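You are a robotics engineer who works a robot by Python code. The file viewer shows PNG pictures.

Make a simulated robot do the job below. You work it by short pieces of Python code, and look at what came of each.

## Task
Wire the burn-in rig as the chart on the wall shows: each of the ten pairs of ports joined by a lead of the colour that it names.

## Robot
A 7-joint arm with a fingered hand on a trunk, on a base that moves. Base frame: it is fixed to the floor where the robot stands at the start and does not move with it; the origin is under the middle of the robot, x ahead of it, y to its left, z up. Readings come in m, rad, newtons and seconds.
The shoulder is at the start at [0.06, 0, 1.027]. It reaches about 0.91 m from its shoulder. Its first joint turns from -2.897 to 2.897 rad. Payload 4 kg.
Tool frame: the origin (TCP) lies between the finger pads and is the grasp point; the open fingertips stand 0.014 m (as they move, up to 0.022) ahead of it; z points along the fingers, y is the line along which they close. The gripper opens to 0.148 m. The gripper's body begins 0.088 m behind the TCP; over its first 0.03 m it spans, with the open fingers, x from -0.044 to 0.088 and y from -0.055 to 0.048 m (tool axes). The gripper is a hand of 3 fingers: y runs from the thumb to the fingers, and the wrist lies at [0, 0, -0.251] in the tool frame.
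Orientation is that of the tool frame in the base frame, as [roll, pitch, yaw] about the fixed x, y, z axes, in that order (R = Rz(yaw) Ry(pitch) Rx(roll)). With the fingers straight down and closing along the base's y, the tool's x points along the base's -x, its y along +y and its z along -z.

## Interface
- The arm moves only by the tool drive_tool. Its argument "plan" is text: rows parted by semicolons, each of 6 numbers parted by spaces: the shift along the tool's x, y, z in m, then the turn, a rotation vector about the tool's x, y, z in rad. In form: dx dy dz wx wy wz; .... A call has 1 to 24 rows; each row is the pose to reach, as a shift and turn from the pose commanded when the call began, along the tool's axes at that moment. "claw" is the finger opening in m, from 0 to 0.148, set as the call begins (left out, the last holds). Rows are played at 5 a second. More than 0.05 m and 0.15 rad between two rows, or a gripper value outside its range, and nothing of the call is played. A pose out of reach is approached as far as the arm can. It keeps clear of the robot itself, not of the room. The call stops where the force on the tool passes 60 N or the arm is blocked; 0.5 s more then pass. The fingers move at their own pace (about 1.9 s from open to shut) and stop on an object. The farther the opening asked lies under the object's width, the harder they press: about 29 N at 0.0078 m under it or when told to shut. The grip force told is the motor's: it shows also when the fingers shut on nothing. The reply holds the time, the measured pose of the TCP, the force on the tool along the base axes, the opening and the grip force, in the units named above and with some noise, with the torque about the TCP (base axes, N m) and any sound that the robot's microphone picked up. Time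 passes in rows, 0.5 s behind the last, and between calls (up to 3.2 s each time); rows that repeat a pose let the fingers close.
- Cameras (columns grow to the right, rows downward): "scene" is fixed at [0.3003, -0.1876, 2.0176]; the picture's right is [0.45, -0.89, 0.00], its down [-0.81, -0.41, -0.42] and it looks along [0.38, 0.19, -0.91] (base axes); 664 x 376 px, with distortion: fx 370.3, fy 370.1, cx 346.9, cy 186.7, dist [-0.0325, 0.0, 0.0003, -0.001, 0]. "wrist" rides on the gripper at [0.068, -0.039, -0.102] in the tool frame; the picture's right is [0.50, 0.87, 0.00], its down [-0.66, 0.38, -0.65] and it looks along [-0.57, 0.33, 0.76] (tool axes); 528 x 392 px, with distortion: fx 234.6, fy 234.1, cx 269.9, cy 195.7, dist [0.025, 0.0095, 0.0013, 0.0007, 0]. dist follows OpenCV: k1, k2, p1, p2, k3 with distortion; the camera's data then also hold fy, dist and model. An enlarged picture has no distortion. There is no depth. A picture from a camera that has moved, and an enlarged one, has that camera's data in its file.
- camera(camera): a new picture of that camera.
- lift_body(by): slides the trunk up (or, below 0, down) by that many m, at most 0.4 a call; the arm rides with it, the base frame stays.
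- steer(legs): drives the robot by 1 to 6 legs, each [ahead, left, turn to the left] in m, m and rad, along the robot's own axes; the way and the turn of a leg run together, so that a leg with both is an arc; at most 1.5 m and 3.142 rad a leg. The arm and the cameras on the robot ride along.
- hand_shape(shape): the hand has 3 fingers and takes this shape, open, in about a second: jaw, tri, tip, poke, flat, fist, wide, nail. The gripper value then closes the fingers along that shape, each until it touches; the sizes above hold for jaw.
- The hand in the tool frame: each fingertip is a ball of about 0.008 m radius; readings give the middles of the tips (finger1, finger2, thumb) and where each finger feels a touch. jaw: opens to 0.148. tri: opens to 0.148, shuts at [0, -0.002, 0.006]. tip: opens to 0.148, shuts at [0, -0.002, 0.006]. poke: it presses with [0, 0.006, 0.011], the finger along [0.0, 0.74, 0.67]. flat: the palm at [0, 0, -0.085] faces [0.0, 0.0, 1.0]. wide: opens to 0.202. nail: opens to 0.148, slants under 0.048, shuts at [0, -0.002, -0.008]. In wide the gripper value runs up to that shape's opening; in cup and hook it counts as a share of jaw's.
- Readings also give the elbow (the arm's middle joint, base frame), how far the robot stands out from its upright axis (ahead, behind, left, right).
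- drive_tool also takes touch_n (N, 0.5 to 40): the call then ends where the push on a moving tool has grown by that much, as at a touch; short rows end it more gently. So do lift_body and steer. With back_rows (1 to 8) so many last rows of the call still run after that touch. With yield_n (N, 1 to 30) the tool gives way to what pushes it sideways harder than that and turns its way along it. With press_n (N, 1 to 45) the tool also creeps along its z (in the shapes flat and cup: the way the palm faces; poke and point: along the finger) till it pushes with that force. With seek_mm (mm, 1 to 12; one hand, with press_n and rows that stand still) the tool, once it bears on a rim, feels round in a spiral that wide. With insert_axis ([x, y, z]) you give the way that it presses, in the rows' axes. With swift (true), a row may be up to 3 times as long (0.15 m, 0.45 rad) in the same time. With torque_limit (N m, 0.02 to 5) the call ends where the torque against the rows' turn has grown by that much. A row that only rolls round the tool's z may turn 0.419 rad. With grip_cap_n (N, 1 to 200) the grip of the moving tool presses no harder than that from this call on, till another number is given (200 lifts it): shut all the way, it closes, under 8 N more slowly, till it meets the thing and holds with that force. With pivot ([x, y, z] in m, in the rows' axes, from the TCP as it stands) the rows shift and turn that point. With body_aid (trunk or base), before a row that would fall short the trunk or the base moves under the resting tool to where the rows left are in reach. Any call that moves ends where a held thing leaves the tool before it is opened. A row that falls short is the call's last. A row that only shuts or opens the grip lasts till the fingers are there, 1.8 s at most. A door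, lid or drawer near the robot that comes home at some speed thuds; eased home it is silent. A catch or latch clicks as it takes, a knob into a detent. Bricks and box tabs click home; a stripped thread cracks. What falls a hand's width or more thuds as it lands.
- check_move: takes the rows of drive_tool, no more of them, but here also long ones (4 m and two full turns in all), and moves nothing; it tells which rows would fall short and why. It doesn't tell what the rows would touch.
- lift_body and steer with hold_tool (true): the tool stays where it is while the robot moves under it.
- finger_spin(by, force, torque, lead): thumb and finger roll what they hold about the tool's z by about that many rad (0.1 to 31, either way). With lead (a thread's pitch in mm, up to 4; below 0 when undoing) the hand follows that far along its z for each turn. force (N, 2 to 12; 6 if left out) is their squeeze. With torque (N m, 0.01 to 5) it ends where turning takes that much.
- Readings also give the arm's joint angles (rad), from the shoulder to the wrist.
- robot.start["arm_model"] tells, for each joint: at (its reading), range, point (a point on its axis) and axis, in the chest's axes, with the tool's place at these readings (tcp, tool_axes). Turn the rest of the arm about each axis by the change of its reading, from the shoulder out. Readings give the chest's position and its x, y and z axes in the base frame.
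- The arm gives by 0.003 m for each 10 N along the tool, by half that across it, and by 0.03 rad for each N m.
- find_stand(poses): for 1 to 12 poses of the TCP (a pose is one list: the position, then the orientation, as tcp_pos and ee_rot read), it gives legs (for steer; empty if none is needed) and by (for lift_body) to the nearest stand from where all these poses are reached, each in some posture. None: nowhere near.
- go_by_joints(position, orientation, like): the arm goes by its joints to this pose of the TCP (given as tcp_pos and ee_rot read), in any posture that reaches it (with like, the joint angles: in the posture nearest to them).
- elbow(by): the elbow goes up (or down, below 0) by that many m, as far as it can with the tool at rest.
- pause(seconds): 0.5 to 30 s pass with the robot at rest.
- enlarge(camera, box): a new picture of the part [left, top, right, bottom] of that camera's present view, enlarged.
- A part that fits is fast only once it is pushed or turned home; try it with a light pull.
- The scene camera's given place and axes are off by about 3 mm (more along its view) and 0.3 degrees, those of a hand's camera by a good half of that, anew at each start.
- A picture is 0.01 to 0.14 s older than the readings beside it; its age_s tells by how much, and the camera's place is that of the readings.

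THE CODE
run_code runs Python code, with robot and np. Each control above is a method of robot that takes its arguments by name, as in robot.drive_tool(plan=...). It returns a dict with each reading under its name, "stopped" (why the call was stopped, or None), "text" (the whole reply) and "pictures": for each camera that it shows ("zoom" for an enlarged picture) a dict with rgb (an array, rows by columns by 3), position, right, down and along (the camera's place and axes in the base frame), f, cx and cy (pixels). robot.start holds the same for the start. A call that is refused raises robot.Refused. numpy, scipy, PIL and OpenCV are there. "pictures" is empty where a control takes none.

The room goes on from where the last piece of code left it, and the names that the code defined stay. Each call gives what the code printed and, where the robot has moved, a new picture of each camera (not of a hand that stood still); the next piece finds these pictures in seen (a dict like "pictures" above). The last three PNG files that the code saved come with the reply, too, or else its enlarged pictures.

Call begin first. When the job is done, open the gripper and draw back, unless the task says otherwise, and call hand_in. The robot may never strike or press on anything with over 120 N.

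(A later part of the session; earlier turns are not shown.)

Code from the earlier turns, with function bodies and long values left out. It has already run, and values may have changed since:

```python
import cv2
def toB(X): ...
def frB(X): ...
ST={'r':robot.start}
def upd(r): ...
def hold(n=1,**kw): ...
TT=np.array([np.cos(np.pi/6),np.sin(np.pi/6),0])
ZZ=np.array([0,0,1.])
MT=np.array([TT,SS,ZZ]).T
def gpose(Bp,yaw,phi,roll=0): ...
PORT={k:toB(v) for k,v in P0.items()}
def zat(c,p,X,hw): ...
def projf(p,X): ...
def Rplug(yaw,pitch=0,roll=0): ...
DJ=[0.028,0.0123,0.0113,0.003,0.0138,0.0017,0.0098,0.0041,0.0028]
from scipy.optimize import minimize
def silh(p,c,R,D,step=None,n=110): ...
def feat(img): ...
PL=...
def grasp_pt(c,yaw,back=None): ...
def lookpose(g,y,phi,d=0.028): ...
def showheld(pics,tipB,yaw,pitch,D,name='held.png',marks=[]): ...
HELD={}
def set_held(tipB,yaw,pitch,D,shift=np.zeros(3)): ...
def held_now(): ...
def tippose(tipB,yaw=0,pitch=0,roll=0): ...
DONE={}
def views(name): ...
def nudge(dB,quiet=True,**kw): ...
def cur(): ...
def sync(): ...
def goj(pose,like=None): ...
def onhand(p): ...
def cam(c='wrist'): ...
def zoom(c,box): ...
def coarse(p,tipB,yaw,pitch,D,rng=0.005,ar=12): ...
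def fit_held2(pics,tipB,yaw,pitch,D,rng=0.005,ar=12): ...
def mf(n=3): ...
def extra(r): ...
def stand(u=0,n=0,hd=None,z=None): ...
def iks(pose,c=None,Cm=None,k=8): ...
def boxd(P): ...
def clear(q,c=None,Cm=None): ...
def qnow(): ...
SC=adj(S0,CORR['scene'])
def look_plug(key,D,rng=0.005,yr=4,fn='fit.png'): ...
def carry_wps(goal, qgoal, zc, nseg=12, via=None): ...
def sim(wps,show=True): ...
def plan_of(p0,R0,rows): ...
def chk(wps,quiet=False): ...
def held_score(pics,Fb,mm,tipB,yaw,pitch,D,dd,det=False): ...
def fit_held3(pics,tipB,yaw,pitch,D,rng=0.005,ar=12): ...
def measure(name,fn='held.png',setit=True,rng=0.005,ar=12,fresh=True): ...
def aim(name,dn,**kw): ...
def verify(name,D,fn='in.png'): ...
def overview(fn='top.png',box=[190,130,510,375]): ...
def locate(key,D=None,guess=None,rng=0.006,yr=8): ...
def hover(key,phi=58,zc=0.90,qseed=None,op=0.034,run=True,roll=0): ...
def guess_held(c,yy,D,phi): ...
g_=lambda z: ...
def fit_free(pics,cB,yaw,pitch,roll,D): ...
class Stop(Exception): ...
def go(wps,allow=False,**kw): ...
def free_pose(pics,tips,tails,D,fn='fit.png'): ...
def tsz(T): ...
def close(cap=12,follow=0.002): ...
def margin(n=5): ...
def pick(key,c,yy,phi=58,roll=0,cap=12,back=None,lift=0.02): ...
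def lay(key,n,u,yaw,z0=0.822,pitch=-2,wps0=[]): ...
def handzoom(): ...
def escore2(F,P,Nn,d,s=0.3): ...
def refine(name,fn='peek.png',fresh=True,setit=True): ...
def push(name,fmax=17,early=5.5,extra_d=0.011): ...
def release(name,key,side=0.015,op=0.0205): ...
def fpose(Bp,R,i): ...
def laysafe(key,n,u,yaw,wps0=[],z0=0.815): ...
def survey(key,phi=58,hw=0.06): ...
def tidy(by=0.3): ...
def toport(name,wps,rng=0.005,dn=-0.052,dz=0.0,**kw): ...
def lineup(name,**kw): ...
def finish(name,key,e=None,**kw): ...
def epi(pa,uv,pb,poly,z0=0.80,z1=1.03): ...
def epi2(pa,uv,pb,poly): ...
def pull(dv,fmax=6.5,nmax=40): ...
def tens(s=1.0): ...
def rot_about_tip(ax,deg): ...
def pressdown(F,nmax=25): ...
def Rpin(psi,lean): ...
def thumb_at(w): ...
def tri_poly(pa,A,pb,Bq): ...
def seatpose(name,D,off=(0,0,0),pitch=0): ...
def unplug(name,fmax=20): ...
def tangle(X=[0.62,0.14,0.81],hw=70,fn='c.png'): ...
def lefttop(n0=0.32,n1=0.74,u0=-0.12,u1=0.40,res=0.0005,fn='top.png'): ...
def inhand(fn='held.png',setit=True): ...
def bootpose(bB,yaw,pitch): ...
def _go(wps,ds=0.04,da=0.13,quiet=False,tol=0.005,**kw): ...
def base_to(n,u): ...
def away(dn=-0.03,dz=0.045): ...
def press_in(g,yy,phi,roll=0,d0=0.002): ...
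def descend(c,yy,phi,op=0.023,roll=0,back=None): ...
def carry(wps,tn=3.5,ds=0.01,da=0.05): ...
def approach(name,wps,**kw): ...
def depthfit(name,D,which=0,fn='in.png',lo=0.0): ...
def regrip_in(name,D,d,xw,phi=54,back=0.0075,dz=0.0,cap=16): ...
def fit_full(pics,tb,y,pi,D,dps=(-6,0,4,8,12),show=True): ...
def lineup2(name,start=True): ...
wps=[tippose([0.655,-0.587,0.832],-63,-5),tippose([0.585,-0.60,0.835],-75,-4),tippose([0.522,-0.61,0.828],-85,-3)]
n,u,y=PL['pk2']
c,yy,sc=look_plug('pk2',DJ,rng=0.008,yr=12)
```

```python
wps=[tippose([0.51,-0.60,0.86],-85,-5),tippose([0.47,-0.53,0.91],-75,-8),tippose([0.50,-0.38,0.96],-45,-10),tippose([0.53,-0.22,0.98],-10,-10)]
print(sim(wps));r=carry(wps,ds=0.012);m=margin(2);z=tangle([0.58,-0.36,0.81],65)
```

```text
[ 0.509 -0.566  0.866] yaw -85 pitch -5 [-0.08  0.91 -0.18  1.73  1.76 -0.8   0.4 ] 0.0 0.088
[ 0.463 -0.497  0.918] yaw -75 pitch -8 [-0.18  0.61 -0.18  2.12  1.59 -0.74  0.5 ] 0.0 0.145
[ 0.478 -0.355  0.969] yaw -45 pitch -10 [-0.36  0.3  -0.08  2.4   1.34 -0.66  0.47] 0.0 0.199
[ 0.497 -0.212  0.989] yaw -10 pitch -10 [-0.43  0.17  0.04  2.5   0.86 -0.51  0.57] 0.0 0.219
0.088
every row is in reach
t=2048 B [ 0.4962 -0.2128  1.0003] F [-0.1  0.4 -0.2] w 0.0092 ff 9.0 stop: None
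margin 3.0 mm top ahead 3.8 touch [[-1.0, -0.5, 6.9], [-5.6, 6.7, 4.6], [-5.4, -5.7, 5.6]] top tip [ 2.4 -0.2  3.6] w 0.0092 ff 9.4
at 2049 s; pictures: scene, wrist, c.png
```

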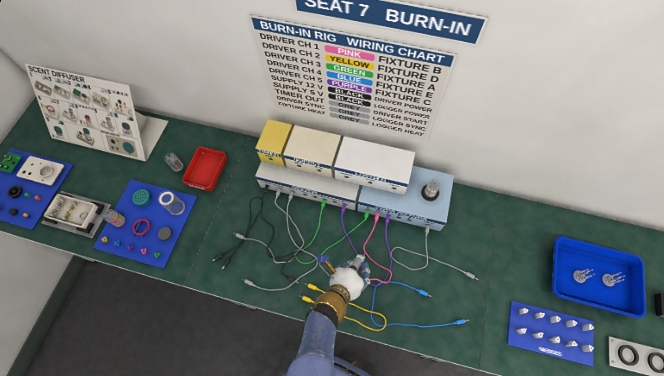

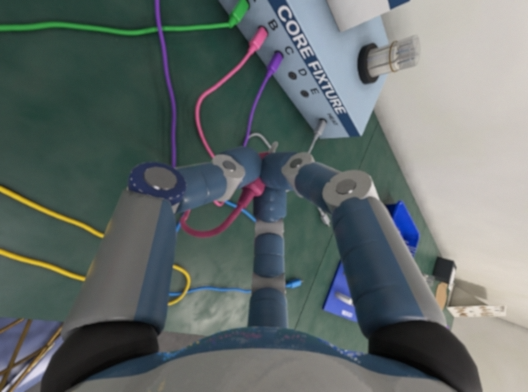

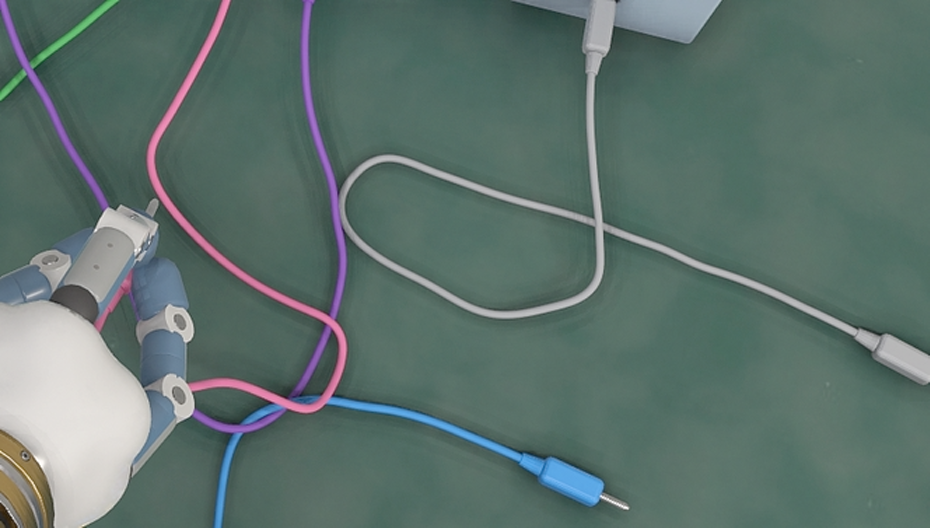

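```python
def approach2(name,wps,**kw):
    if wps: carry(wps,ds=0.012)
    tidy()
    wps=[tippose(PORT[name]+[-0.052,0,0])];assert chk(wps);r=go(wps,ds=0.008,da=0.05,touch_n=3)
    if r['stopped']: raise Stop(r['stopped'])
    margin(2)
    zp,zq,xw=views(name);tb,y,pi=held_now();D=HELD['D']
    res=fit_held3([zp,zq],tb+toB(xw),y,pi,D,0.005,12);print('fit3',np.round((res[0]-tb-toB(xw))*1e3,1),'yaw %.1f pitch %.1f'%res[1:3],res[3])
    s_,t,y2,p2=fit_full([zp,zq],res[0],res[1],res[2],D,(-4,0,4,8));set_held(t,y2,p2,D,xw);showheld([zp,zq],t,y2,p2,D,'held.png',[PORT[name]])
    if res[3][0]>0.4 and res[3][2]>0.4: return lineup2(name)
wps=[tippose([0.57,-0.08,0.97],0,-8),tippose([0.62,0.02,0.92],0,-3),tippose([0.655,0.034,0.865],0,0)]
print(sim(wps));e=approach2('CH1',wps)
```

```text
[ 0.536 -0.078  0.978] yaw 0 pitch -8 [-0.63  0.35  0.12  2.29  1.01 -0.58  0.46] 0.0 0.205
[0.585 0.022 0.925] yaw 0 pitch -3 [-0.77  0.7   0.16  1.97  1.08 -0.77  0.48] 0.0 0.144
[0.62  0.036 0.868] yaw 0 pitch 0 [-0.79  0.91  0.13  1.81  0.97 -0.84  0.58] 0.0 0.082
0.082
every row is in reach
t=2063 B [0.6177 0.0346 0.8783] F [-0.5 -0.2 -0.2] w 0.0092 ff 9.6 stop: None
elbow [ 0.285 -0.076  1.286] [-0.79  0.91  0.12  1.82  0.97 -0.83  0.58] None ['out of reach, approached as far as the arm can: row 1'] tcp-cmd [-1.7 -1.5  0.1]
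every row is in reach
t=2065 B [0.6295 0.037  0.8489] F [ 0.2 -0.5 -0.6] w 0.0081 ff 8.7 stop: None
margin 1.8 mm top ahead 2.7 touch [[-2.3, 1.5, 7.0], [-4.7, 6.4, 5.9], [-5.8, -6.5, 5.0]] top tip [ 2.4 -0.5  2.9] w 0.0081 ff 8.9
wrist shift [-0.66 -1.61  0.01] ['CH2', '5V', 'CH1'] scene shift [-0.45  0.56 -0.01] ['CH1', 'CH2', 'CH4']
fit3 [-2.9  1.5 -0.3] yaw -0.6 pitch -4.8 [0.72 0.56 0.66 0.57]
start -4: 3.94 [-0.4 -0.1 -0.1] yaw -1.3 pitch -5.7 [0.95 0.7  0.34 0.89 0.4  0.66]
start +0: 3.96 [-0.2  0.   0.1] yaw -0.4 pitch -4.4 [0.96 0.7  0.33 0.9  0.4  0.67]
start +4: 3.88 [0.  0.2 0.5] yaw 0.4 pitch -2.6 [0.95 0.68 0.34 0.89 0.38 0.64]
start +8: 3.65 [ 0.2 -0.3  0.5] yaw -2.7 pitch 3.3 [0.9  0.54 0.3  0.89 0.4  0.62]
held: tip(t,s,z) [ 4.1543 -1.3999 35.1907] ax [ 0.4274 -0.0493  0.9027] phi 64.7
wrist shift [-1.17 -0.43  0.18] ['CH1', '5V'] scene shift [-0.4   0.49 -0.04] ['5V', '12V', 'CH1', 'CH2', 'CH4']
start -4: 3.28 [ 0.7 -0.6 -1.1] yaw -0.1 pitch -0.6 [0.55 0.7  0.32 0.68 0.4  0.62]
start +0: 3.28 [ 0.7 -0.5 -1. ] yaw 0.6 pitch 0.6 [0.57 0.7  0.31 0.68 0.39 0.62]
start +4: 3.28 [ 0.7 -0.5 -0.9] yaw 0.6 pitch 0.9 [0.57 0.7  0.33 0.68 0.39 0.62]
held: tip(t,s,z) [ 3.5995 -0.9115 36.238 ] ax [ 0.4406 -0.0601  0.8957] phi 63.8
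tip-port [-4.83  0.66 -0.78] yaw 0.6 pitch 0.9
wrist shift [-0.96 -0.52  0.73] ['CH1', '5V'] scene shift [-0.48  0.62 -0.03] ['5V', '12V', 'CH1', 'CH2', 'CH4']
tip-port [-4.62  0.11  0.32] yaw 0.6 pitch 0.9
at 2071 s; pictures: scene, wrist, held.png, peek.png
```

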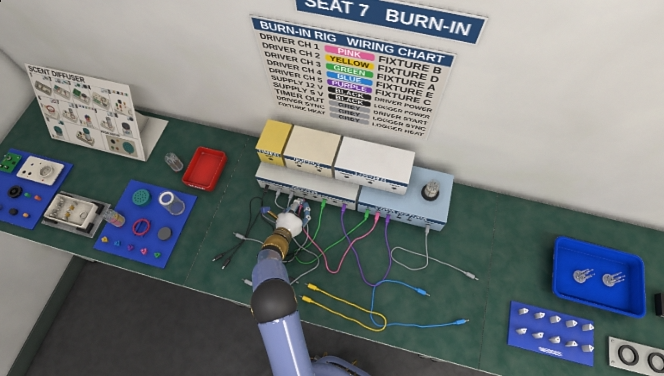

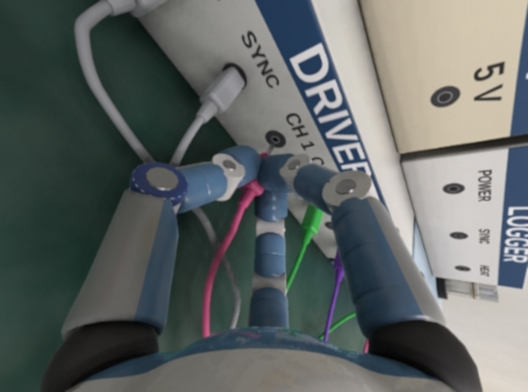

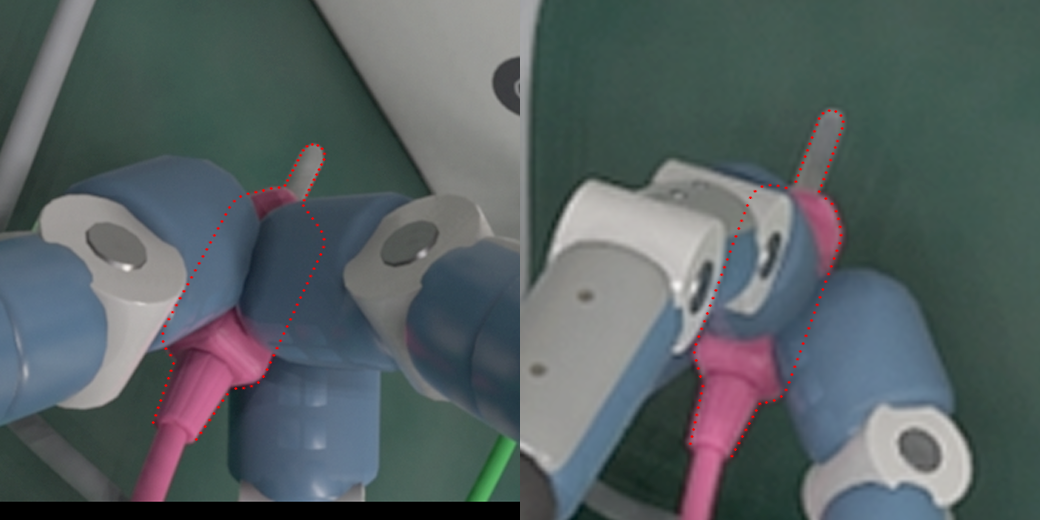

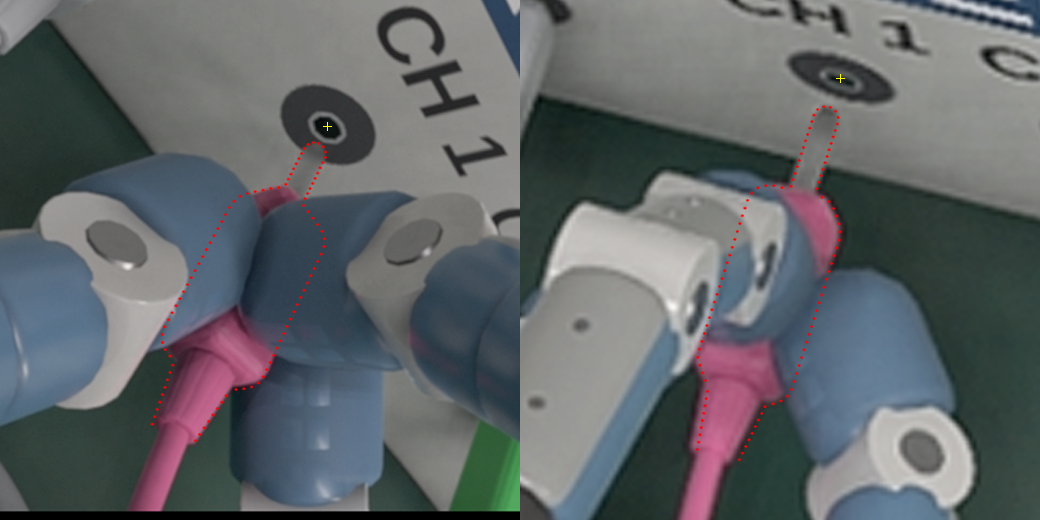

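```python
def push(name,fmax=13.5,early=5.8,extra_d=0.010,d_early=0.010):
    x0=toB(ST['v'][2]);D=HELD['D'];log=[];snap=False
    dep=lambda:(held_now()[0]+x0-PORT[name])[0]
    if dep()<-0.002: nudge([-0.001-dep(),0,0],ds=0.001)
    for i in range(24):
        r1=nudge([0.0015,0,0],ds=0.001,tol=0.02,allow=True);f,r=mf(2);d=dep()
        log.append('%.1f:%.1f/%.1f/%.1f(%.0f)'%(d*1e3,-f[0],f[1],f[2],r['finger_force']))
        if any('snap' in l or 'click' in l for l in extra(r1)+extra(r)): snap=True;break
        if r1['stopped'] or -f[0]>fmax or (-f[0]>early and d<d_early) or d>D[4]+extra_d or np.hypot(f[1],f[2])>7.5: break
    print(' '.join(log));print('SNAP' if snap else 'NO SNAP','ff',r['finger_force'],tsz(r.get('touch')))
    return snap,f
hold(1,grip_cap_n=15);ok=finish('CH1','pk2',e);print(DONE)
```

```text
>> ['heard: snap']
0.5:-0.4/-0.3/0.4(10) 2.0:-0.2/0.1/0.1(10) 3.5:1.3/-0.2/0.6(10) 5.0:2.3/0.2/1.5(15) 6.5:4.5/-0.5/1.8(14) 8.0:2.8/-0.1/1.6(15) 9.5:4.4/-0.4/1.9(15) 11.0:6.1/-0.2/2.4(15) 12.5:7.5/-0.7/2.5(15) 14.0:9.3/-0.1/2.5(15) 15.5:12.1/-0.4/2.5(15) 17.0:10.6/-0.9/2.0(15) 18.5:10.0/-0.5/2.2(15)
SNAP ff 14.7 [[-3.6, 3.1, 8.1], [-4.1, 6.4, 5.6], [-5.2, -6.2, 4.6]]
seat force [-10.6  -0.6   2.5]
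open [-0.7  0.1  0.1] 0.0196 [[19.1, -2.7, 13.2], None, None]
{'DPOWER': 'k2a', 'CH3': 'gr1', 'A': 'gr2', 'START': 'g1b', 'DSYNC': 'g2a', 'C': 'pu1', 'CH5': 'pu2', 'B': 'pk1', 'FHEAT': 'g3b', 'CH1': 'pk2'}
at 2094 s; pictures: scene, wrist, in.png
```

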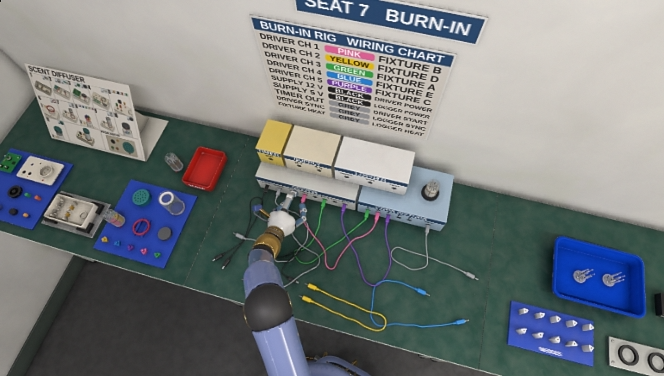

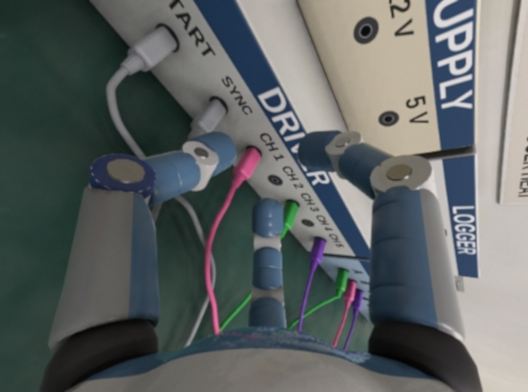

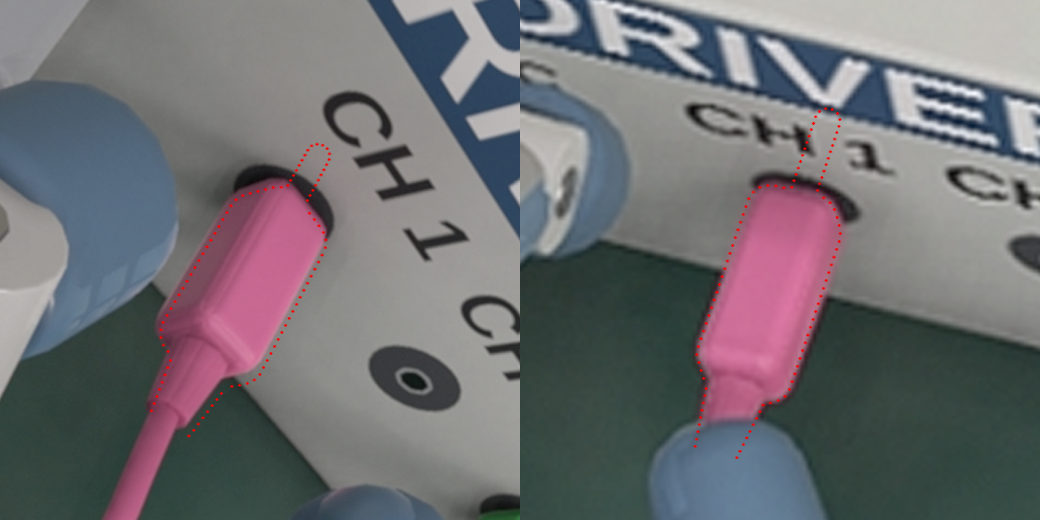

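```python
away()
wps=[gpose([0.58,0.05,0.98],10,50)];assert chk(wps);r=go(wps,ds=0.03,da=0.1)
z,c,yy,sc=locate('ye2');z,c,yy,sc=locate('ye1');z=tangle([0.5,-0.15,0.803],65,'c.png')
ok=hover('ye1',52,0.94,np.array([0.3,0.9,-0.05,2.1,-1.9,-1.0,1.3]))
if ok: tidy();hold(2);c,yy,sc=look_plug('ye1',DJ)
```

```text
every row is in reach
t=2098 B [0.5795 0.049  0.9921] F [0.4 0.5 0.3] w 0.0397 ff 0.1 stop: None
scene ye2 [ 0.3835 -0.072   0.8062] 82.2 0.93
scene ye1 [ 0.425  -0.0777  0.8062] 81.5 0.92
q goal [-0.11  0.69 -0.03  2.22 -1.71 -0.94  1.33] 6.001556282932709e-08 {'wrist': 0.113, 'fore': 0.113, 'palm': 0.037, 'cam': 0.092}
every row is in reach
least clearance 0.058
t=2104 B [ 0.4092 -0.0863  0.8412] F [ 0.9  0.3 -0.1] w 0.034 ff 0.1 stop: None
[-0.01  0.8   0.06  2.24 -1.66 -0.87  1.18]
elbow [ 0.311 -0.286  1.315] [-0.01  0.8   0.06  2.24 -1.66 -0.87  1.18] None ['out of reach, approached as far as the arm can: row 1'] tcp-cmd [-0.7 -1.8  0. ]
plug ye1 [ 0.4248 -0.0776  0.8062] 81.5 score 0.95 vs map [-0.2  0.1] -0.0
at 2106 s; pictures: scene, wrist, c.png, fit.png
```

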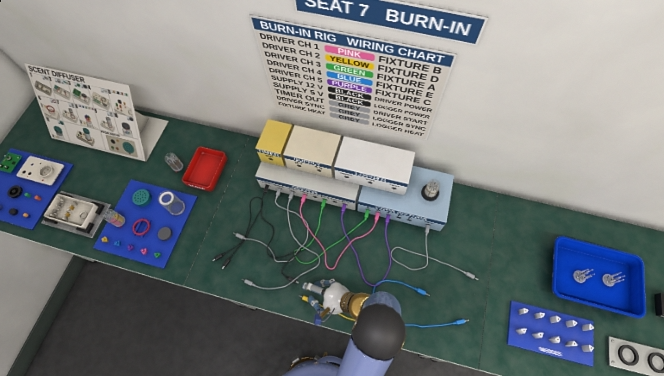

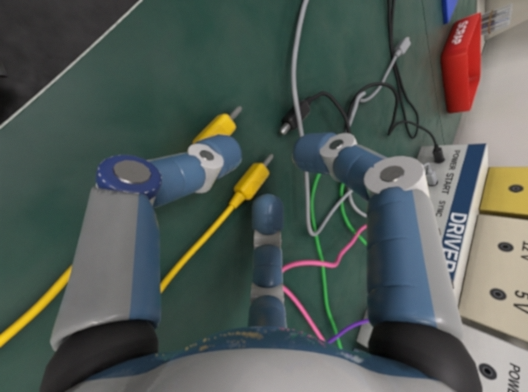

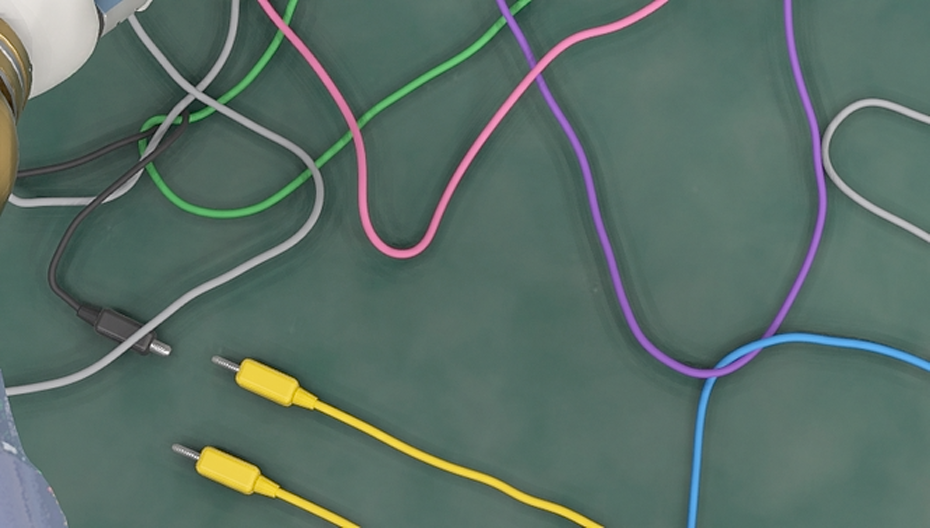

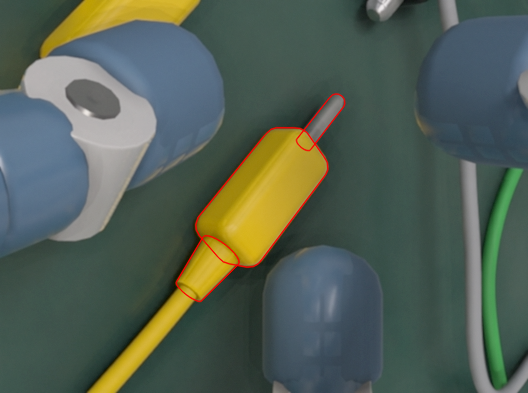

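```python
m=pick('ye1',c,yy,53,lift=0.012,cap=13);res=inhand()
wps=[tippose([0.44,-0.06,0.85],75,-5),tippose([0.52,-0.14,0.90],45,-5),tippose([0.60,-0.25,0.90],12,-3),tippose([0.655,-0.298,0.865],0,0)]
print(sim(wps));print(chk(wps))
```

```text
>> ['stopped in row 1: the held thing left the tool; the commanded pose is now the measured one']
down at pinch z 0.8055 F [-1.3 -0.5  7.6] w 0.0193 touch [None, None, [-13.3, -12.6, 14.9]] tips z [0.8294 0.807  0.8079]
closed: w 0.0105 ff 12.9 F [-0.8  1.   6. ] tips [[5.9, 0.8, 5.1], [-5.4, 12.5, 4.3], [-5.7, -10.8, 5.2]] touch [[3.6, 0.1, 13.5], [-5.2, 7.2, 5.0], [-4.9, -5.3, 5.6]]
margin 2.9 mm top ahead 4.7 touch [[-1.7, -0.8, 8.0], [-6.3, 7.1, 4.9], [-6.5, -5.9, 5.1]] top tip [ 3.5 -1.1  4.1] w 0.0108 ff 8.7
(array([ 0.4271, -0.0534,  0.8101]), np.float64(73.65456028266958), np.float64(-26.439257761314934), array([0.59, 0.47, 0.44, 0.4 ], dtype=float32))
held: tip(t,s,z) [ 5.1904 -1.2643 33.3875] ax [0.1783 0.1218 0.9764] phi 79.7
tips above plug axis [ 3.6 -6.3 -5.7] behind the pin tip [-28.9 -28.5 -31.6]
[ 0.437 -0.09   0.844] yaw 75 pitch -5 [ 0.16  1.06  0.1   2.01 -1.78 -1.23  1.15] 0.0 0.032
[ 0.502 -0.164  0.894] yaw 45 pitch -5 [ 0.32  0.89  0.15  2.23 -1.35 -1.18  1.06] 0.0 0.082
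[ 0.572 -0.261  0.893] yaw 12 pitch -3 [ 0.37  0.93  0.23  2.27 -0.72 -1.25  0.88] 0.0 0.077
[ 0.626 -0.303  0.856] yaw 0 pitch 0 [ 0.33  1.1   0.26  2.08 -0.5  -1.3   0.83] 0.0 0.035
0.032
every row is in reach
True
at 2125 s; pictures: scene, wrist, held.png
```

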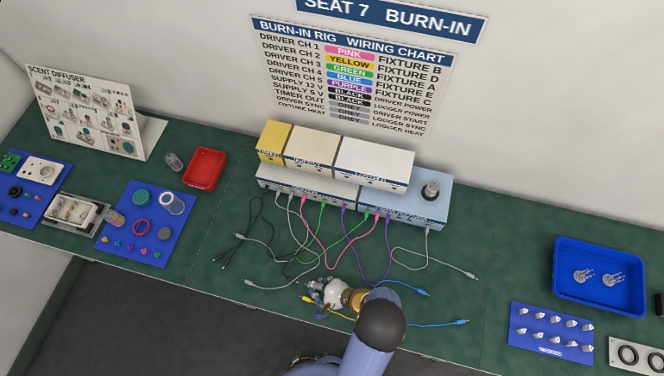

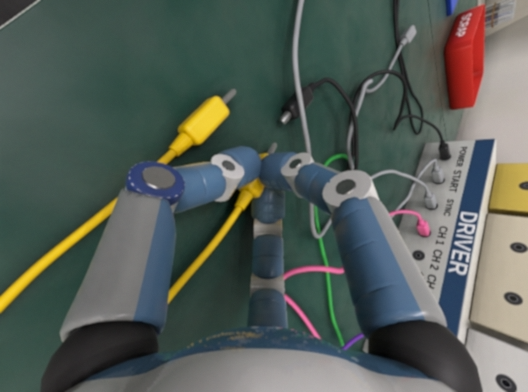

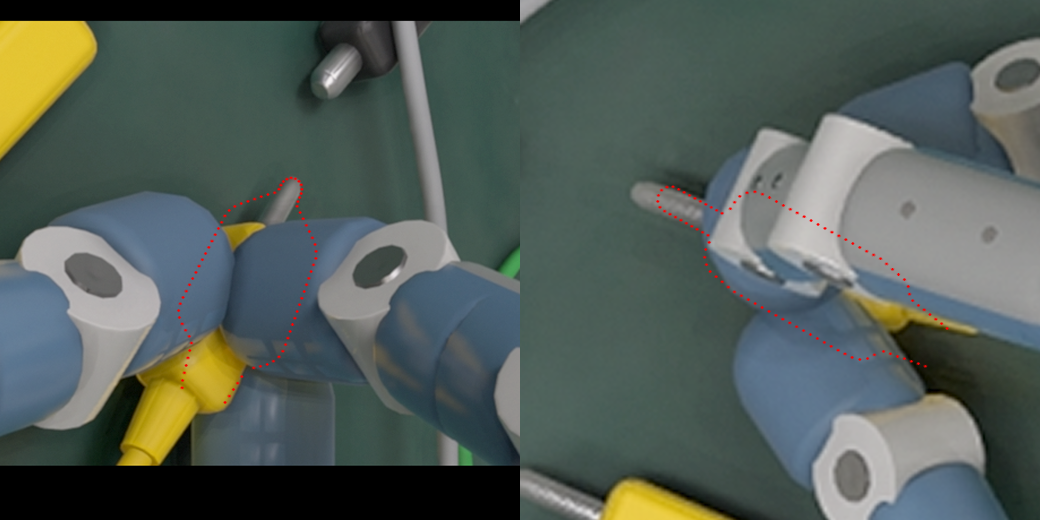

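```python
def nominal(D,phi=59):
    f=np.radians(phi);ax=TT*np.cos(f)+ZZ*np.sin(f);HELD['ax']=ax;HELD['tip']=MT@np.array([0.0065,0.0,0.0368])+ax*(D[4]-0.0138);HELD['D']=D
def inhand(fn='held.png',setit=True,phi=59):
    r=upd(robot.pause(seconds=0.5));D=HELD['D'];nominal(D,phi);tb,y,pi=held_now()
    W=cam();zp=zat('wrist',W,frB(tb)-Rplug(y,pi)[:,0]*0.016,70);zq=zat('scene',SC,frB(tb)-Rplug(y,pi)[:,0]*0.016,40)
    res=fit_held2([zp,zq],tb,y,pi,D,0.005,6)
    s_,t,y2,p2=fit_full([zp,zq],res[0],y,pi,D,(-5,0,5),show=False);print('inhand',np.round(t,4),'yaw %.1f pitch %.1f score %.2f'%(y2,p2,s_))
    showheld([zp,zq],t,y2,p2,D,fn)
    if setit:
        set_held(t,y2,p2,D);a=MT.T@HELD['ax'];up=np.array([a[2],0,-a[0]]);T=np.array(r['fingertips'])@MT*1e3
        print('tips above plug axis',np.round((T-MT.T@HELD['tip']*1e3)@up,1),'behind the pin tip',np.round((T-MT.T@HELD['tip']*1e3)@a,1))
    return t,y2,p2,s_
res=inhand()
```

```text
inhand [ 0.4263 -0.0537  0.8117] yaw 85.5 pitch -6.4 score 2.79
held: tip(t,s,z) [ 6.267  -2.0975 32.1383] ax [ 0.508  -0.0704  0.8585] phi 59.4
tips above plug axis [11.9  3.   3.7] behind the pin tip [-25.5 -30.9 -29.6]
at 2125 s; pictures: scene, wrist, held.png
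```

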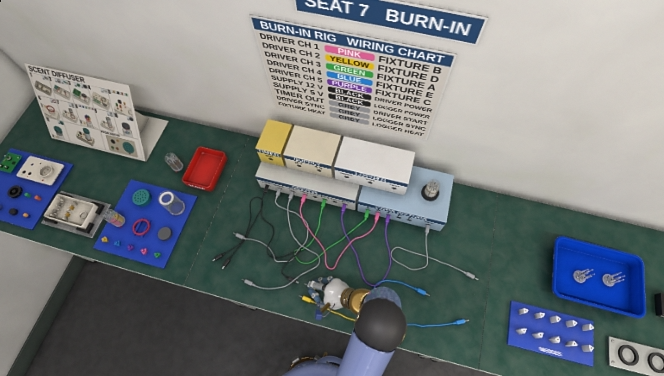

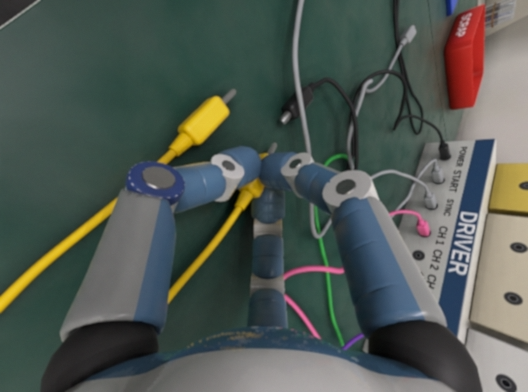

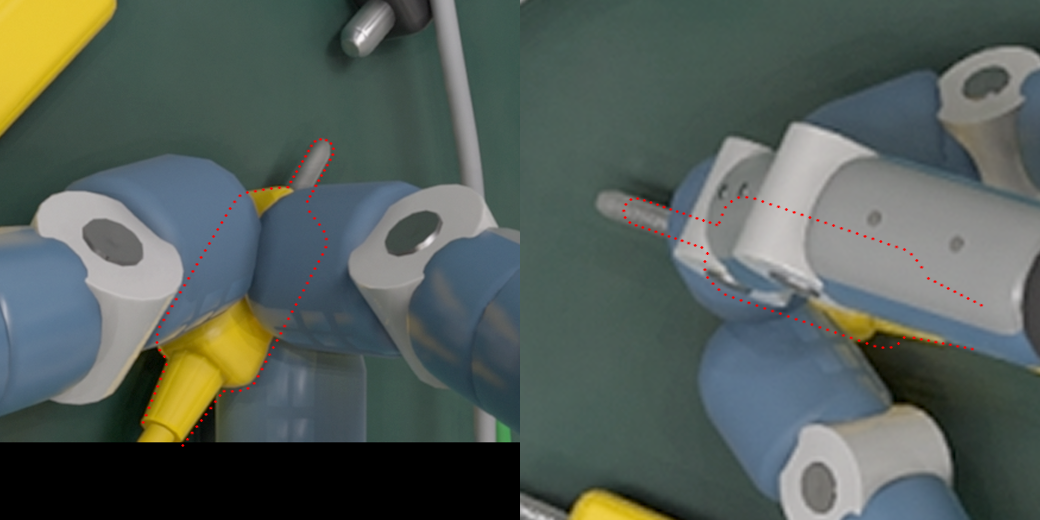

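```python
nominal(DJ,60);HELD['tip']=MT@np.array([0.0055,-0.001,0.0355])
def approach2(name,wps,dz=0.0,du=0.0,dn=-0.052,line=True):
    if wps: carry(wps,ds=0.012)
    tidy()
    wps=[tippose(PORT[name]+[dn,du,dz])];assert chk(wps);r=go(wps,ds=0.008,da=0.05,touch_n=3)
    if r['stopped']: raise Stop(r['stopped'])
    margin(2)
    zp,zq,xw=views(name);tb,y,pi=held_now();D=HELD['D']
    res=fit_held2([zp,zq],tb+toB(xw),y,pi,D,0.005,6);print('fit2',np.round((res[0]-tb-toB(xw))*1e3,1),'yaw %.1f pitch %.1f'%res[1:3],res[3])
    s_,t,y2,p2=fit_full([zp,zq],res[0],y,pi,D,(-8,-4,0,4));set_held(t,y2,p2,D,xw);showheld([zp,zq],t,y2,p2,D,'held.png',[PORT[name]])
    if s_>2.6 and line: return lineup2(name)
wps=[tippose([0.44,-0.06,0.85],75,-5),tippose([0.52,-0.14,0.90],45,-5),tippose([0.60,-0.25,0.90],12,-3),tippose([0.655,-0.298,0.865],0,0)]
e=approach2('D',wps)
```

```text
every row is in reach
t=2140 B [ 0.6212 -0.2969  0.8792] F [-0.3 -0.   0.8] w 0.0101 ff 9.4 stop: None
elbow [ 0.307 -0.278  1.317] [-0.05  0.79 -0.01  2.16 -0.2  -0.86  1.1 ] None ['out of reach, approached as far as the arm can: row 1'] tcp-cmd [-0.3  2.1  1.2]
every row is in reach
t=2142 B [ 0.6293 -0.298   0.8485] F [ 0.2 -0.4 -0.1] w 0.0101 ff 9.0 stop: None
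margin 2.8 mm top ahead 3.9 touch [[-2.4, 0.1, 7.0], [-6.5, 7.3, 4.9], [-7.0, -5.2, 5.0]] top tip [ 3.5 -1.1  4.1] w 0.0101 ff 9.2
wrist shift [0.07 1.18 0.2 ] ['D', 'E'] scene shift [0.1  0.02 0.12] ['D', 'E']
fit2 [-1.1 -0.5  0.4] yaw -1.5 pitch -5.6 [0.56 0.56 0.54 0.22]
start -8: 3.19 [ 0.5 -0.2 -0.5] yaw -2.2 pitch -7.9 [0.89 0.65 0.07 0.8  0.2  0.58]
start -4: 3.14 [ 0.6 -0.1 -0.3] yaw -1.9 pitch -5.3 [0.86 0.69 0.07 0.79 0.2  0.54]
start +0: 2.97 [ 1.1 -0.1 -0.4] yaw 2.6 pitch -0.3 [0.77 0.7  0.34 0.7  0.05 0.41]
start +4: 2.95 [-0.2  0.6  0.6] yaw 4.7 pitch 3.3 [0.75 0.69 0.32 0.72 0.03 0.42]
held: tip(t,s,z) [ 5.0944 -0.3642 35.0325] ax [0.3762 0.0386 0.9257] phi 67.9
wrist shift [1.62 1.03 1.56] ['D'] scene shift [ 0.2  -0.05 -0.22] ['D', 'E', 'LHEAT']
start -4: 2.59 [-5.  -0.2 -0.2] yaw 0.7 pitch 0.2 [0.34 0.7  0.23 0.52 0.19 0.62]
start +0: 2.90 [-1.8  0.3 -0.8] yaw 2.9 pitch 1.3 [0.54 0.7  0.26 0.63 0.13 0.64]
start +4: 2.87 [-1.4  0.3 -0.9] yaw 3.4 pitch 3.7 [0.54 0.7  0.25 0.64 0.09 0.65]
held: tip(t,s,z) [ 3.6999 -0.7424 33.7148] ax [ 0.3982 -0.0117  0.9172] phi 66.5
tip-port [-5.21  0.16  0.56] yaw 2.9 pitch 1.3
wrist shift [1.23 1.04 1.02] ['D'] scene shift [ 0.19 -0.04 -0.22] ['D', 'E', 'LHEAT']
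tip-port [-5.59  0.06 -0.37] yaw 2.9 pitch 1.3
at 2148 s; pictures: scene, wrist, held.png, peek.png
```

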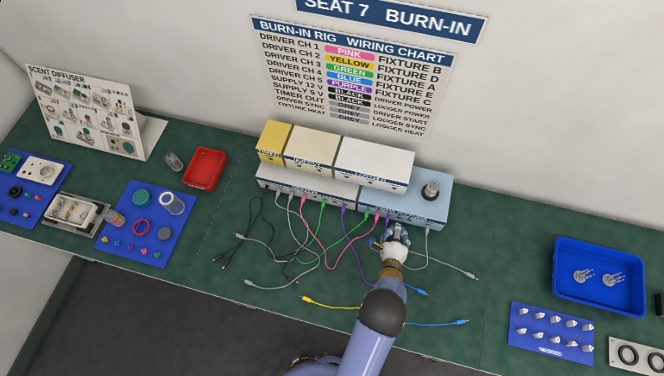

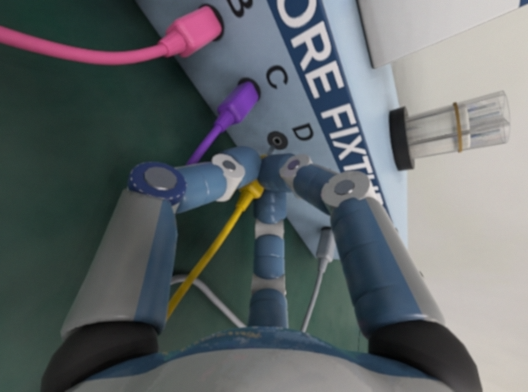

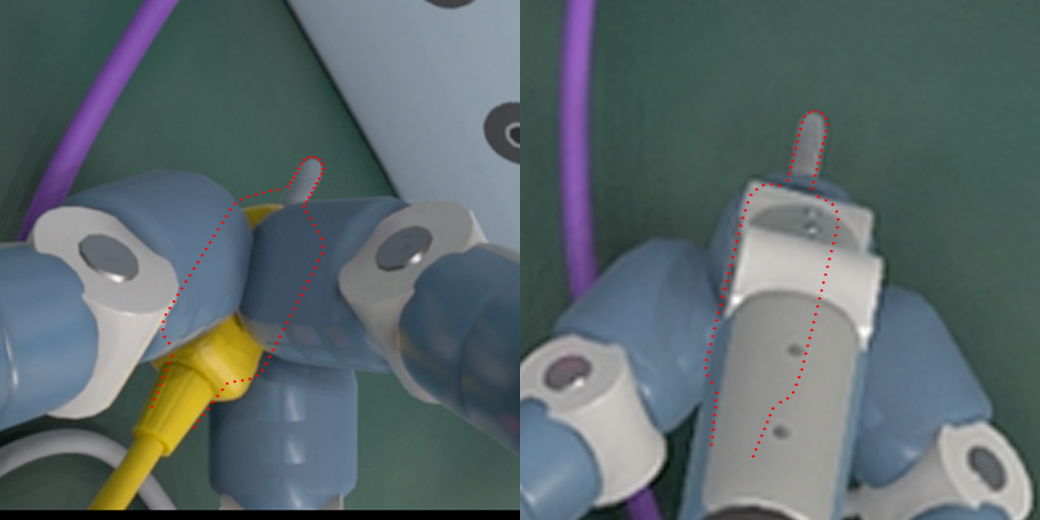

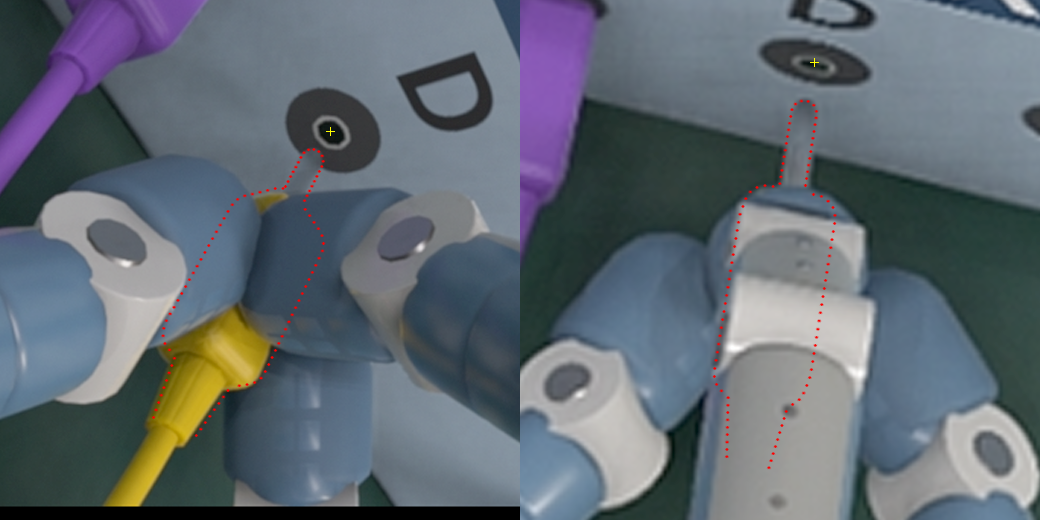

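```python
def fit_full(pics,tb,y,pi,D,dps=(-6,0,4,8,12),show=True):
    off=D[0]/2+D[4];mm=[p['f']/((frB(tb)-p['position'])@p['along'])*0.001 for p in pics]
    Fb=[cv2.GaussianBlur(feat(p['rgb']),(0,0),max(0.2*m,0.7)) for p,m in zip(pics,mm)]
    def sc(t,y,pi):
        R=Rplug(y,pi);c=frB(t)-R[:,0]*off;s=[]
        for i in range(len(pics)):
            P,Nn,ID=silh(pics[i],c,R,D);ax=projf(pics[i],frB(t))-projf(pics[i],c);ax/=np.linalg.norm(ax);na=Nn@ax
            if i==0:
                nr=np.array([-ax[1],ax[0]]);front=(ID==0)&(na>0.35)&((P-projf(pics[i],c))@nr<0.5*mm[i]);rear=(ID==0)&(na<-0.1)
                terms=((ID==1,1.0),(ID==2,0.7),(front,1.2),(rear,0.8))
            else: terms=((ID==1,1.0),(ID==2,0.15))
            for m,w in terms: s.append(w*escore2(Fb[i],P[m],Nn[m],max(0.4*mm[i],1.0)) if m.any() else 0)
        return s
    out=[]
    for dp in dps:
        piv=tb-toB(Rplug(y,pi)[:,0])*0.002
        ys=np.arange(-9,9.1,1.0);S=[sum(sc(piv+toB(Rplug(y+dy,pi+dp)[:,0])*0.002,y+dy,pi+dp)) for dy in ys];y1=y+ys[int(np.argmax(S))]
        x0=np.r_[(piv+toB(Rplug(y1,pi+dp)[:,0])*0.002)*1e3,y1/1.5,(pi+dp)/1.5]
        o=minimize(lambda x:-sum(sc(x[:3]/1e3,x[3]*1.5,x[4]*1.5)),x0,method='Nelder-Mead',options=dict(initial_simplex=np.vstack([x0,x0+np.eye(5)*0.6]),xatol=0.04,fatol=1e-3,maxfev=400))
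        t,y2,p2=o.x[:3]/1e3,o.x[3]*1.5,o.x[4]*1.5;out.append((-o.fun,t,y2,p2))
        if show: print('start %+d: %.2f'%(dp,-o.fun),np.round((t-tb)*1e3,1),'yaw %.1f pitch %.1f'%(y2,p2),np.round(sc(t,y2,p2),2))
    return max(out,key=lambda a:a[0])
zp,zq,xw=ST['v'][:3];tb,y,pi=held_now();tb=tb+toB(xw)
s_,t,y2,p2=fit_full([zp,zq],tb,y,pi,DJ,(-3,0,3,6,9));showheld([zp,zq],t,y2,p2,DJ,'peek.png',[PORT['D']])
```

```text
start -3: 3.04 [ 0.2  0.1 -0.1] yaw 4.8 pitch -1.4 [0.51 0.46 0.94 0.47 0.63 0.03]
start +0: 3.38 [-0.  -0.2  0.1] yaw 2.7 pitch 2.4 [0.45 0.7  0.82 0.73 0.64 0.05]
start +3: 3.46 [0.3 0.1 0.2] yaw 4.5 pitch 4.5 [0.49 0.7  0.84 0.75 0.65 0.03]
start +6: 3.39 [0.4 0.3 0.8] yaw 5.3 pitch 6.3 [0.42 0.7  0.86 0.76 0.63 0.02]
start +9: 2.76 [0.4 0.2 0.3] yaw 9.9 pitch 10.3 [0.48 0.64 0.66 0.43 0.54 0.01]
at 2148 s; pictures: peek.png
```

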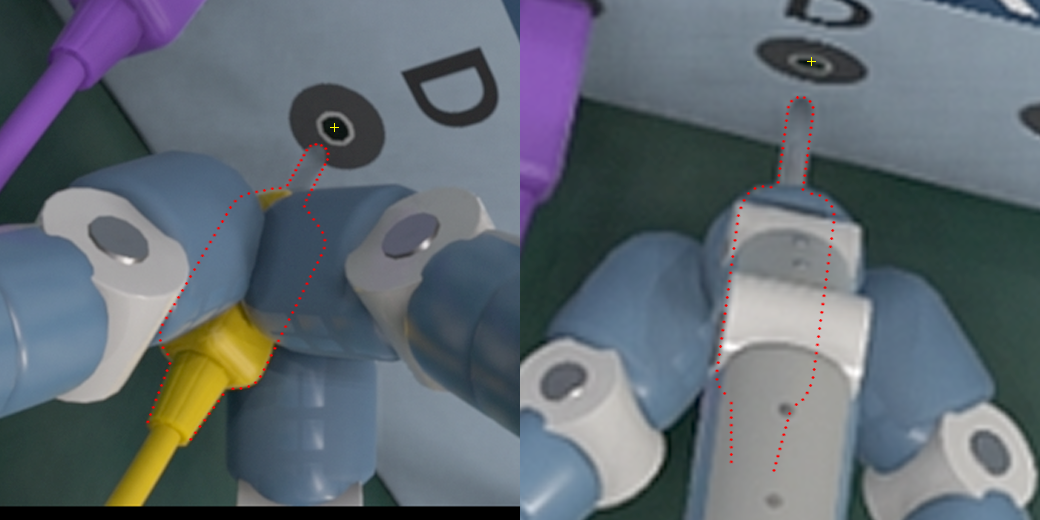

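```python
set_held(t,y2,p2,DJ,xw);e=lineup2('D')
```

```text
held: tip(t,s,z) [ 3.9573 -0.7959 33.9055] ax [ 0.4485 -0.0393  0.8929] phi 63.3
wrist shift [1.11 0.56 0.89] ['D'] scene shift [ 0.19 -0.07 -0.22] ['D', 'E', 'LHEAT']
start -4: 3.27 [ 0.2 -0.4 -0.7] yaw -0.7 pitch -1.1 [0.52 0.7  0.75 0.74 0.54 0.02]
start +0: 3.32 [-0.  -0.2 -0.3] yaw -0.1 pitch -0.2 [0.51 0.7  0.81 0.76 0.54 0.01]
start +4: 3.26 [ 0.1 -0.1 -0.6] yaw 1.6 pitch 1.1 [0.53 0.7  0.71 0.77 0.54 0.01]
held: tip(t,s,z) [ 3.6423 -0.6074 34.0375] ax [ 0.4453 -0.0377  0.8946] phi 63.5
tip-port [-5.15 -0.66 -0.48] yaw -0.1 pitch -0.2
wrist shift [1.35 0.37 1.3 ] ['D'] scene shift [ 0.19 -0.07 -0.22] ['D', 'E', 'LHEAT']
tip-port [-4.92 -0.39  0.27] yaw -0.1 pitch -0.2
at 2152 s; pictures: scene, wrist, peek.png
```

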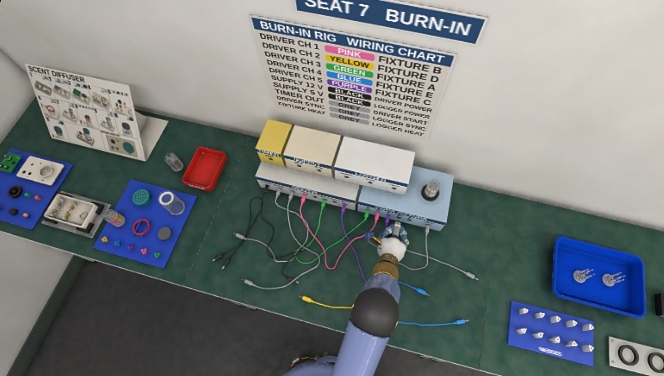

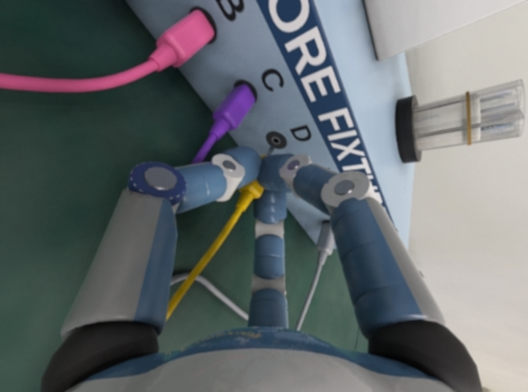

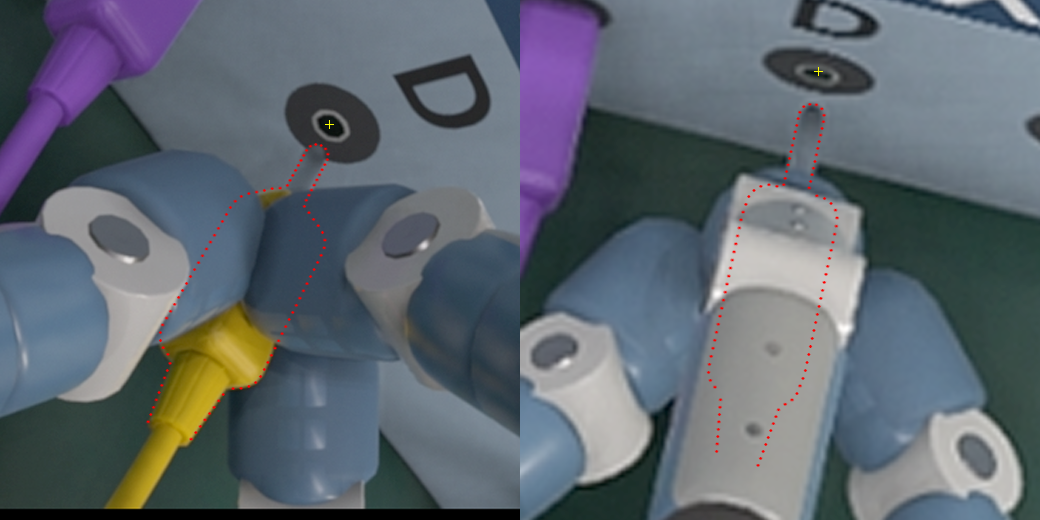

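```python
hold(1,grip_cap_n=15);ok=finish('D','ye1',e);print(DONE)
```

```text
>> ['heard: snap']
0.5:0.3/0.3/-0.2(11) 2.0:1.3/-0.3/0.9(11) 3.5:2.0/0.4/1.5(15) 5.0:2.5/-0.1/1.8(16) 6.5:3.8/0.2/2.6(15) 8.0:3.0/0.5/2.7(14) 9.5:4.2/0.4/2.3(15) 11.0:5.4/0.5/2.3(15) 12.5:6.9/0.8/3.4(15) 14.0:9.4/0.3/3.7(15) 15.5:10.9/0.6/3.6(15) 17.0:8.9/0.5/3.9(15)
SNAP ff 15.2 [[-2.3, 1.6, 9.2], [-5.3, 6.8, 5.6], [-5.3, -5.5, 4.8]]
seat force [-9.1  0.4  4. ]
open [-0.8 -1.4  0.9] 0.02 [[20.7, -0.2, 12.9], None, [-19.5, -33.9, -11.2]]
{'DPOWER': 'k2a', 'CH3': 'gr1', 'A': 'gr2', 'START': 'g1b', 'DSYNC': 'g2a', 'C': 'pu1', 'CH5': 'pu2', 'B': 'pk1', 'FHEAT': 'g3b', 'CH1': 'pk2', 'D': 'ye1'}
at 2175 s; pictures: scene, wrist, in.png
```

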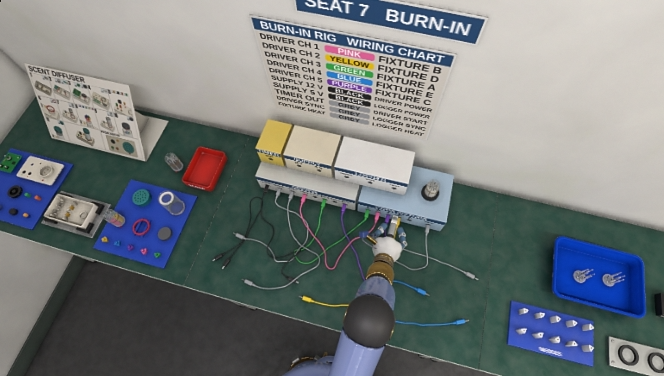

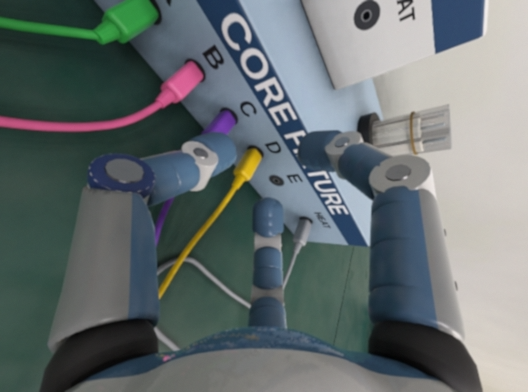

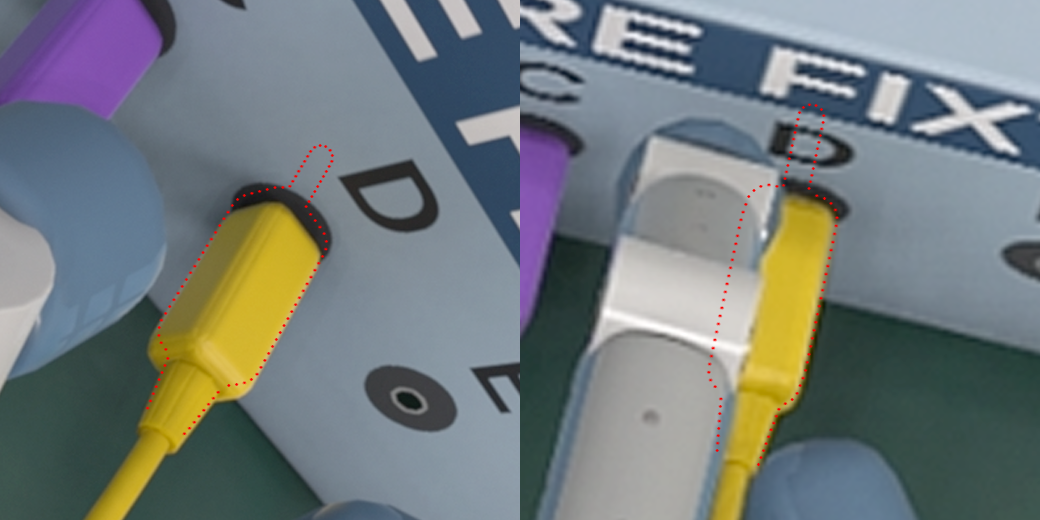

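```python
away()
wps=[gpose([0.58,-0.35,0.98],-10,45)];assert chk(wps);r=go(wps,ds=0.03,da=0.1)
z,c,yy,sc=locate('ye2',rng=0.012,yr=15);overview()
```

```text
every row is in reach
t=2179 B [ 0.5803 -0.3502  0.9925] F [ 0.4  0.4 -0.5] w 0.0399 ff 0.0 stop: None
scene ye2 [ 0.3839 -0.0722  0.8062] 85.8 0.92
at 2179 s; pictures: scene, wrist, top.png
```

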